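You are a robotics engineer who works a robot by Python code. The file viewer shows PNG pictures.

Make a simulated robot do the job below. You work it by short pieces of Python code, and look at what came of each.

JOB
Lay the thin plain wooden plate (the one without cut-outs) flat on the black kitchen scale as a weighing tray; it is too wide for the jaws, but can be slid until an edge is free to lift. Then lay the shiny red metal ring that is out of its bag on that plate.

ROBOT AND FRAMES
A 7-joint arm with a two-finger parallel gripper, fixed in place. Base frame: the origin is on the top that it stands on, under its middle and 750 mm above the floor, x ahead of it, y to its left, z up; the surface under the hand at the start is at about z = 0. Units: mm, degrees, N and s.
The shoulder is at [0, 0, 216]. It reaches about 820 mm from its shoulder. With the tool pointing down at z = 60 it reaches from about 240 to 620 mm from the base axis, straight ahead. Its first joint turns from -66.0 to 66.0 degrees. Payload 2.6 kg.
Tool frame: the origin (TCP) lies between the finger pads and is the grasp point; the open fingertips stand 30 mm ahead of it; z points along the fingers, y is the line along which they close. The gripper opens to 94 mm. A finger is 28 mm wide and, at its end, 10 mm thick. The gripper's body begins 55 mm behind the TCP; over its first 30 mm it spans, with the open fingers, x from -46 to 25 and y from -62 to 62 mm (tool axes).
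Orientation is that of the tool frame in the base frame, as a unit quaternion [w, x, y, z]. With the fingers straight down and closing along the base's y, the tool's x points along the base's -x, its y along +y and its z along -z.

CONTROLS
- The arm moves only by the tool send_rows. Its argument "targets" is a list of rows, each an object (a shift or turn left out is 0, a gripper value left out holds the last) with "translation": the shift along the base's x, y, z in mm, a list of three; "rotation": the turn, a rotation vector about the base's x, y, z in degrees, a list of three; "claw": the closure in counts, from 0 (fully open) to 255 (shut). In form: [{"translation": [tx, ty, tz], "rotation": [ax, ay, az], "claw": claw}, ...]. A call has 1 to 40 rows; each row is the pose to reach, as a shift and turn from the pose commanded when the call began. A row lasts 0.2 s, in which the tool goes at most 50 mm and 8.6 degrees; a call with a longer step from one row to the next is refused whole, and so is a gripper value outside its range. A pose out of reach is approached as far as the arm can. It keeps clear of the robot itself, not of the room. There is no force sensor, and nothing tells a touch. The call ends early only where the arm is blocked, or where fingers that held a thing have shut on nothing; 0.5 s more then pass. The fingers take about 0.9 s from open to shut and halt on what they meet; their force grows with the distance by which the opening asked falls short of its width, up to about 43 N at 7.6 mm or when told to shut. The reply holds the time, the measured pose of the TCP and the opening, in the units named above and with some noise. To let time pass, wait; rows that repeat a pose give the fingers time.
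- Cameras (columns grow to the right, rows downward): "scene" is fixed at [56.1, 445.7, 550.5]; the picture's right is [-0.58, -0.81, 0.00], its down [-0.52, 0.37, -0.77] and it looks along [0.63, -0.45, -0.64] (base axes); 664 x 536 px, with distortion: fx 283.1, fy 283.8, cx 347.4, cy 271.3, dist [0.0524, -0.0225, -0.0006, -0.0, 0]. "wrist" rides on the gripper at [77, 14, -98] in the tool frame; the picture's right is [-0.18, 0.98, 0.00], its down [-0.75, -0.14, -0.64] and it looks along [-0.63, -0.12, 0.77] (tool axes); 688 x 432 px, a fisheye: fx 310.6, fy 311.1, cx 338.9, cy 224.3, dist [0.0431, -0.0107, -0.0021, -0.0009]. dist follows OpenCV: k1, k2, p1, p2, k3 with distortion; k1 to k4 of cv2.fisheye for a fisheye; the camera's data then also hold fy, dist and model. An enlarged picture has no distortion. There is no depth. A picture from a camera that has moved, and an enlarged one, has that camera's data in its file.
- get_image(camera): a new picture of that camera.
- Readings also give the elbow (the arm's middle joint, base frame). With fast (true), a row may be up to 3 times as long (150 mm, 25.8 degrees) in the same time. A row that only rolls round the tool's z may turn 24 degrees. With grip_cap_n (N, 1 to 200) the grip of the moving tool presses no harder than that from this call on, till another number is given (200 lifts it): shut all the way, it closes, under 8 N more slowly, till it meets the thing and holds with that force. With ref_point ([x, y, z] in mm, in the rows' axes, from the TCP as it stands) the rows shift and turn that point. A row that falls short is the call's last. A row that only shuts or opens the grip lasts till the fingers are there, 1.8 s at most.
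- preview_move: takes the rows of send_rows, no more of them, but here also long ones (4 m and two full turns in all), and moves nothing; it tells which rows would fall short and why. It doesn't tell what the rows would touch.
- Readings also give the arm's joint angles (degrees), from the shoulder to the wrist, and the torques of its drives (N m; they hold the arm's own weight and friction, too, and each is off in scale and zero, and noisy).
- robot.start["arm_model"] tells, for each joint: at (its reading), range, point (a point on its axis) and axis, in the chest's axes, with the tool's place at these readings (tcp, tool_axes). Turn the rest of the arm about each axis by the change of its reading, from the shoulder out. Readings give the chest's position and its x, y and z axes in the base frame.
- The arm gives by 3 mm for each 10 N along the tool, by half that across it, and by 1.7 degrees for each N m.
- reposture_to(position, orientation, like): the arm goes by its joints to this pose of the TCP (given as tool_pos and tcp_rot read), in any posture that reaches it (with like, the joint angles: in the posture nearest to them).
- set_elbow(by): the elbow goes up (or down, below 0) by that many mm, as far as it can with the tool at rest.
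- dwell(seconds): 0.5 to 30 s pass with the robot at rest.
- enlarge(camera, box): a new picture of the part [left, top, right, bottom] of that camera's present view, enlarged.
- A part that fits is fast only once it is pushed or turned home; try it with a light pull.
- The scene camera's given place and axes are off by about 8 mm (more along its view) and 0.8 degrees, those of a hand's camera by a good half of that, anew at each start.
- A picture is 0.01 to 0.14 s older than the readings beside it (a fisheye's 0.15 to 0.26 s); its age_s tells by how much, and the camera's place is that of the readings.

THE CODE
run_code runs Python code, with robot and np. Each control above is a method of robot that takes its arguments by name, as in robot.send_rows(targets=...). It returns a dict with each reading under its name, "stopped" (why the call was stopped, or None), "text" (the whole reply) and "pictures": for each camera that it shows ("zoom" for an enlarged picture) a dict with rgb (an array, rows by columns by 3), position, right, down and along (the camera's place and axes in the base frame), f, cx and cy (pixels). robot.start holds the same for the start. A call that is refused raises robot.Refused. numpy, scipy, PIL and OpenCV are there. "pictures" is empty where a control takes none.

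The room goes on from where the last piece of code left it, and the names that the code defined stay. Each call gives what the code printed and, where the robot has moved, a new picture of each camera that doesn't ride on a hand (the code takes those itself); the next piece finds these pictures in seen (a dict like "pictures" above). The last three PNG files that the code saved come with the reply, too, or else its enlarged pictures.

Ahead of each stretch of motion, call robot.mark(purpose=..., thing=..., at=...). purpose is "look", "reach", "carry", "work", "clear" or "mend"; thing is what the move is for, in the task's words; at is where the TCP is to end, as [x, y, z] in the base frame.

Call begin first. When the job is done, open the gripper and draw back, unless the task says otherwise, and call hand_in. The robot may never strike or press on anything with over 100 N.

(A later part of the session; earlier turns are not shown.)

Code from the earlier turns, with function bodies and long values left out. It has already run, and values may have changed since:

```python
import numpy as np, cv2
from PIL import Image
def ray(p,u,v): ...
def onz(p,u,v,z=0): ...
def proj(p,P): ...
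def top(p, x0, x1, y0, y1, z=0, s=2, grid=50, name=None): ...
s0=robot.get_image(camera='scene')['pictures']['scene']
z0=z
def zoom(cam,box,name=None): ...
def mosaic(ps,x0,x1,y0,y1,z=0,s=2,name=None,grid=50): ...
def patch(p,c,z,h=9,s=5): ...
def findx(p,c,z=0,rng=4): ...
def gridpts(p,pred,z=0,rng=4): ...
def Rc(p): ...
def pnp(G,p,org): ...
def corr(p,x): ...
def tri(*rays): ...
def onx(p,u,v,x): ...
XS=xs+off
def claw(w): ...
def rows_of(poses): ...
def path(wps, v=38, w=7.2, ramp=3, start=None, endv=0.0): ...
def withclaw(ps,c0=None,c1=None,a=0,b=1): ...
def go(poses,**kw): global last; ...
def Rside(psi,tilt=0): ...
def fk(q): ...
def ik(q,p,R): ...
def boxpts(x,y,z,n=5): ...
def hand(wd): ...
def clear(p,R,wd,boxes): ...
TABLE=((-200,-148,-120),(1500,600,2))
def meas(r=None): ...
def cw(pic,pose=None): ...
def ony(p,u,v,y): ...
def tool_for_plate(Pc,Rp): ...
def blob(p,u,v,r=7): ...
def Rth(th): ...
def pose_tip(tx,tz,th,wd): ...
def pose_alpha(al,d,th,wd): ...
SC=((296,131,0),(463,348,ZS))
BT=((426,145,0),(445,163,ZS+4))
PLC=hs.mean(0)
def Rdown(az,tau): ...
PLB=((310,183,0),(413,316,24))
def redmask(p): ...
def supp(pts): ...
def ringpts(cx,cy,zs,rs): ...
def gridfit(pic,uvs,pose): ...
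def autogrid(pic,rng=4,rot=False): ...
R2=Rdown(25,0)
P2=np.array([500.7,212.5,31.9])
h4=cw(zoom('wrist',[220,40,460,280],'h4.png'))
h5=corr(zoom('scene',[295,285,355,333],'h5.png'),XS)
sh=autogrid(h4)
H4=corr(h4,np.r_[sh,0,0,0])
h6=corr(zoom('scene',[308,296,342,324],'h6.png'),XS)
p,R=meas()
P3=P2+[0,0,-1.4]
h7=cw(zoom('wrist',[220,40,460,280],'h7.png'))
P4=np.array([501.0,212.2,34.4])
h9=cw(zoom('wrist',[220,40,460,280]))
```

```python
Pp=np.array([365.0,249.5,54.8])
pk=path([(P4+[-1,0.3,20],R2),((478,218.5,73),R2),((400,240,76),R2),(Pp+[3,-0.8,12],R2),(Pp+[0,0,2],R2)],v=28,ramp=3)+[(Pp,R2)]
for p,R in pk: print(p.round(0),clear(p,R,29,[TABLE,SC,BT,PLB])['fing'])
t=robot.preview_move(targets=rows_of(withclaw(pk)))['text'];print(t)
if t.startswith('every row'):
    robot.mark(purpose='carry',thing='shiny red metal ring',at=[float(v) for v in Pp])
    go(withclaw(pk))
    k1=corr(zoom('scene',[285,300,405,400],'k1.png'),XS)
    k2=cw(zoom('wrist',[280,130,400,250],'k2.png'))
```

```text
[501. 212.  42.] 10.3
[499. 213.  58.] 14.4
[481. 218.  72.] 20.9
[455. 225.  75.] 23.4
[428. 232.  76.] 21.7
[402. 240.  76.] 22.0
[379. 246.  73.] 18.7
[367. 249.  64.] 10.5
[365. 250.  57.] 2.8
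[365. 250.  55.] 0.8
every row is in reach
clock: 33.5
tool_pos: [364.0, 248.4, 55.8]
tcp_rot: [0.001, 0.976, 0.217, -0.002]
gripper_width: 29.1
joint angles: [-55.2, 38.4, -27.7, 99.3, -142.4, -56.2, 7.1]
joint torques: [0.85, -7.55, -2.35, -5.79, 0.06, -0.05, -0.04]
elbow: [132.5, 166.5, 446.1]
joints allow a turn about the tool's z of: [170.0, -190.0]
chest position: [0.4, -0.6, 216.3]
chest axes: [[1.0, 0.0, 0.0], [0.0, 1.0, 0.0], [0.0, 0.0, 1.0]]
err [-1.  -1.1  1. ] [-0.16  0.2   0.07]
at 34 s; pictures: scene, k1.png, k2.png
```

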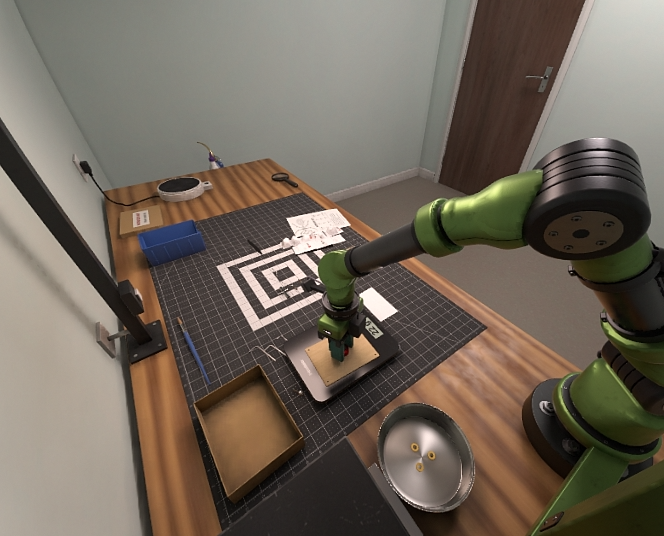

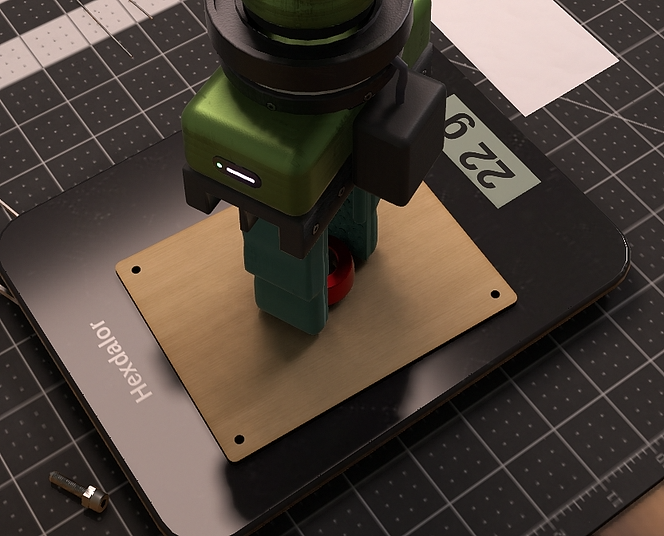

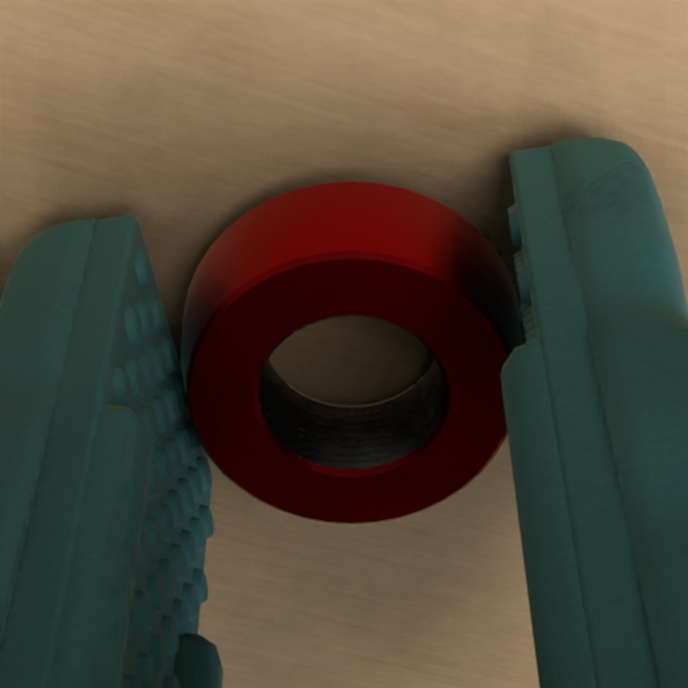

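```python
Pe=np.array([352,205,190.])
robot.mark(purpose='clear',thing='shiny red metal ring',at=[float(v) for v in Pe])
up=withclaw(path([(Pp+[0,0,28],R2),(Pp+[-4,-12,75],R2),(Pe,R2)],v=32,ramp=3),claw(52),0,0,0.6)
go([(Pp,R2,claw(38)),(Pp,R2,claw(52))]+up,grip_cap_n=200)
q1=corr(zoom('scene',[275,295,410,410],'q1.png'),XS)
q2=cw(robot.get_image(camera='wrist')['pictures']['wrist']);Image.fromarray(q2['rgb']).save('q2.png')
q3=cw(zoom('wrist',[170,0,440,220],'q3.png'))
```

```text
clock: 36.7
tool_pos: [353.0, 204.0, 189.9]
tcp_rot: [0.001, 0.976, 0.216, 0.001]
gripper_width: 93.6
joint angles: [-54.4, 19.2, -29.9, 99.4, -148.3, -75.7, 17.6]
joint torques: [1.26, -5.76, -1.45, -7.0, 0.04, -0.14, 0.03]
elbow: [83.1, 92.4, 498.3]
joints allow a turn about the tool's z of: [150.0, -200.0]
chest position: [0.4, -0.6, 216.3]
chest axes: [[1.0, 0.0, 0.0], [0.0, 1.0, 0.0], [0.0, 0.0, 1.0]]
err [ 1.  -1.  -0.1] [-0.09 -0.14 -0.04]
at 37 s; pictures: scene, q1.png, q2.png, q3.png
```

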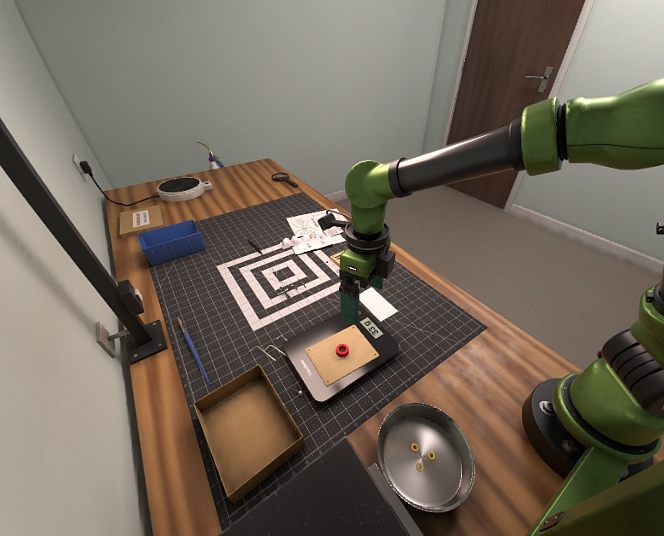

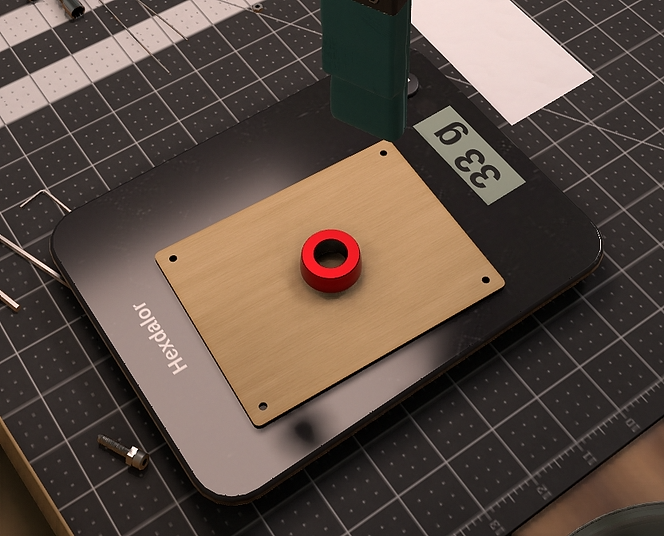

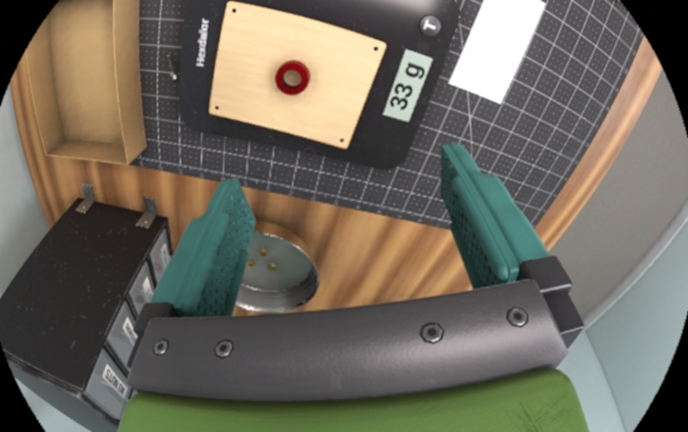

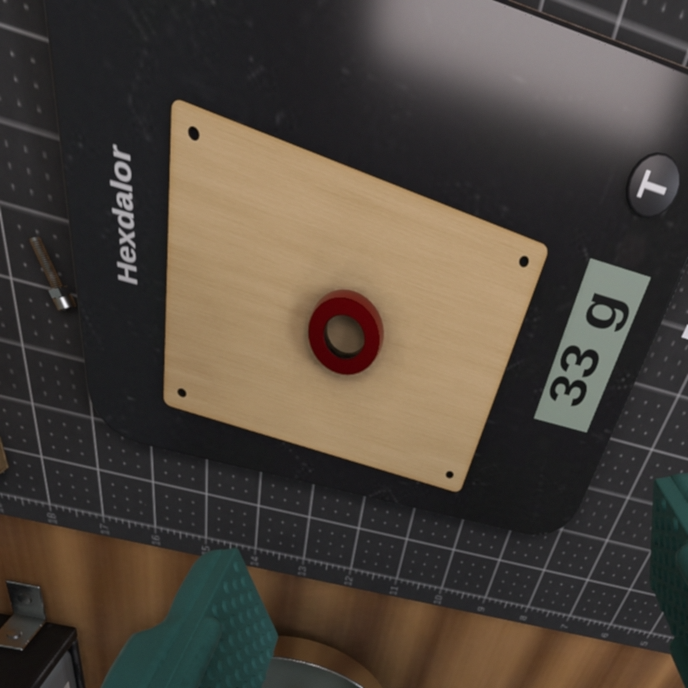

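```python
e0=zoom('scene',[260,190,440,335])
Image.fromarray(np.hstack([z0['rgb'],e0['rgb']])).save('cmp.png')
s1=robot.get_image(camera='scene')['pictures']['scene']
Image.fromarray(np.clip(np.abs(s1['rgb'].astype(int)-s0['rgb'])*3,0,255).astype(np.uint8)).resize((1328,1072)).save('diff.png')
print(onz(q1,330,253,33.8).round(1),PLC.round(1))
```

```text
[363.8 248.   33.8] [363.3 249.8  23.8]
at 37 s; pictures: cmp.png, diff.png
```

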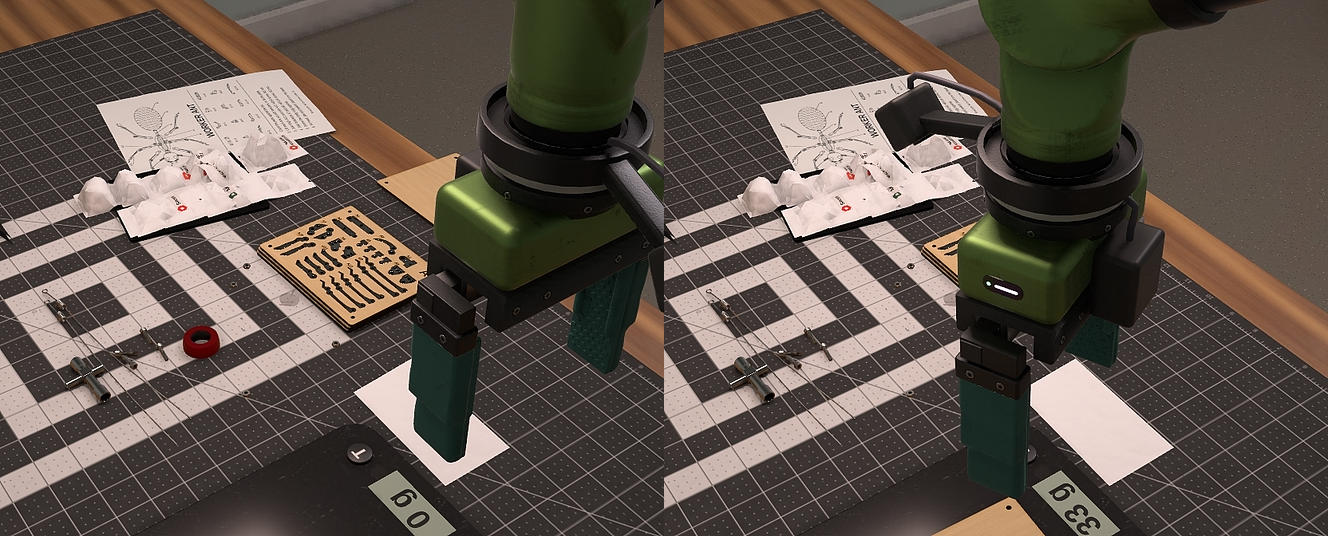

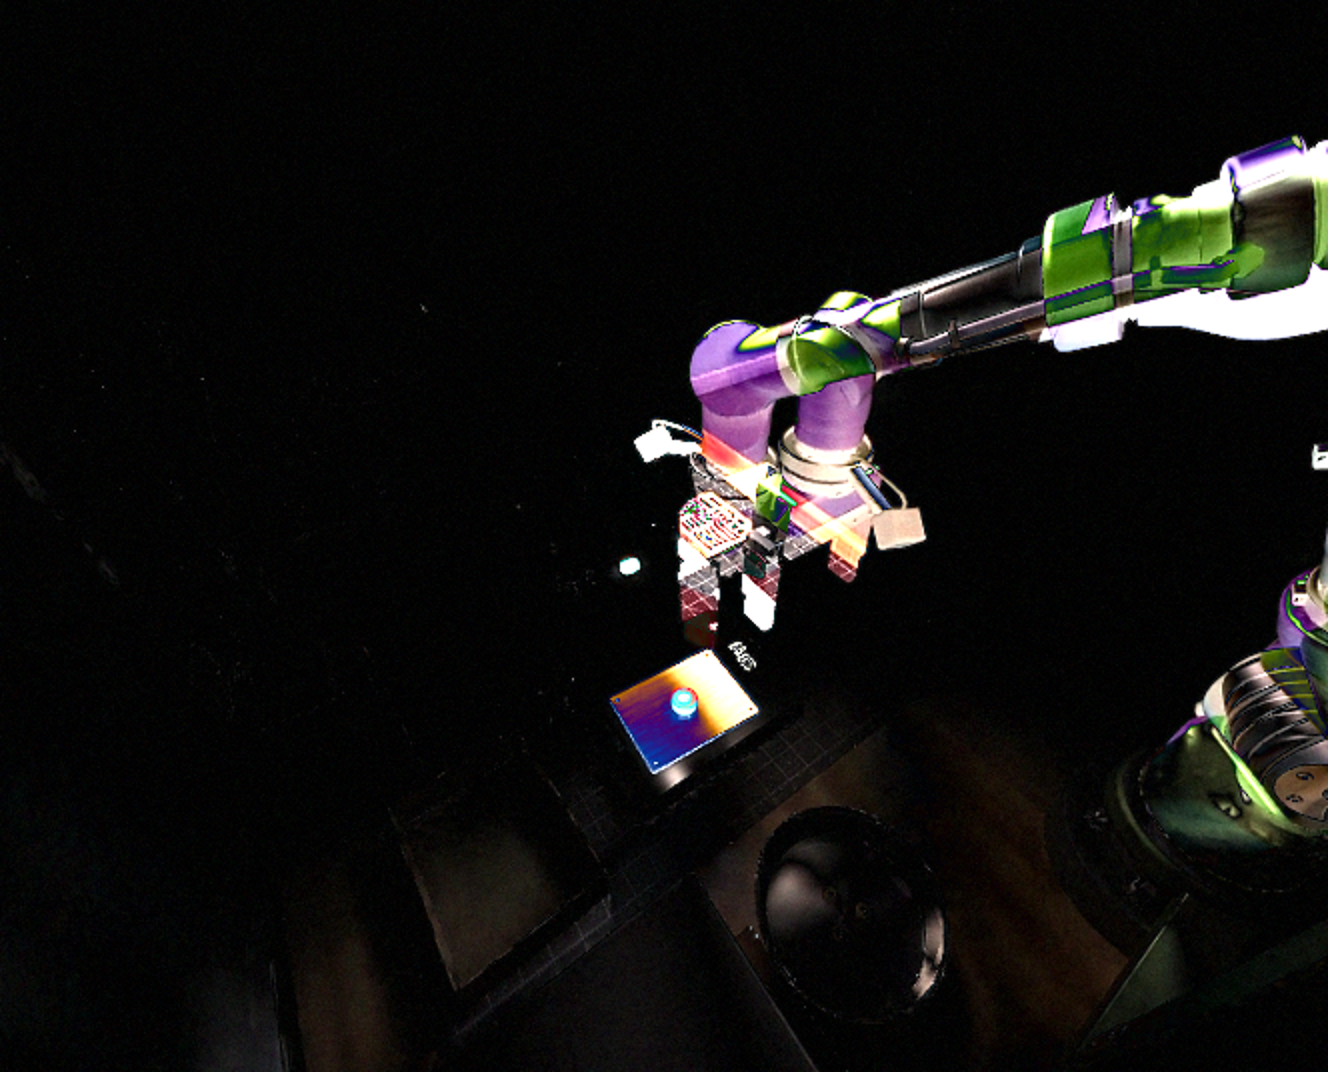

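Request:
hand_in()

```text
Handed in.
```

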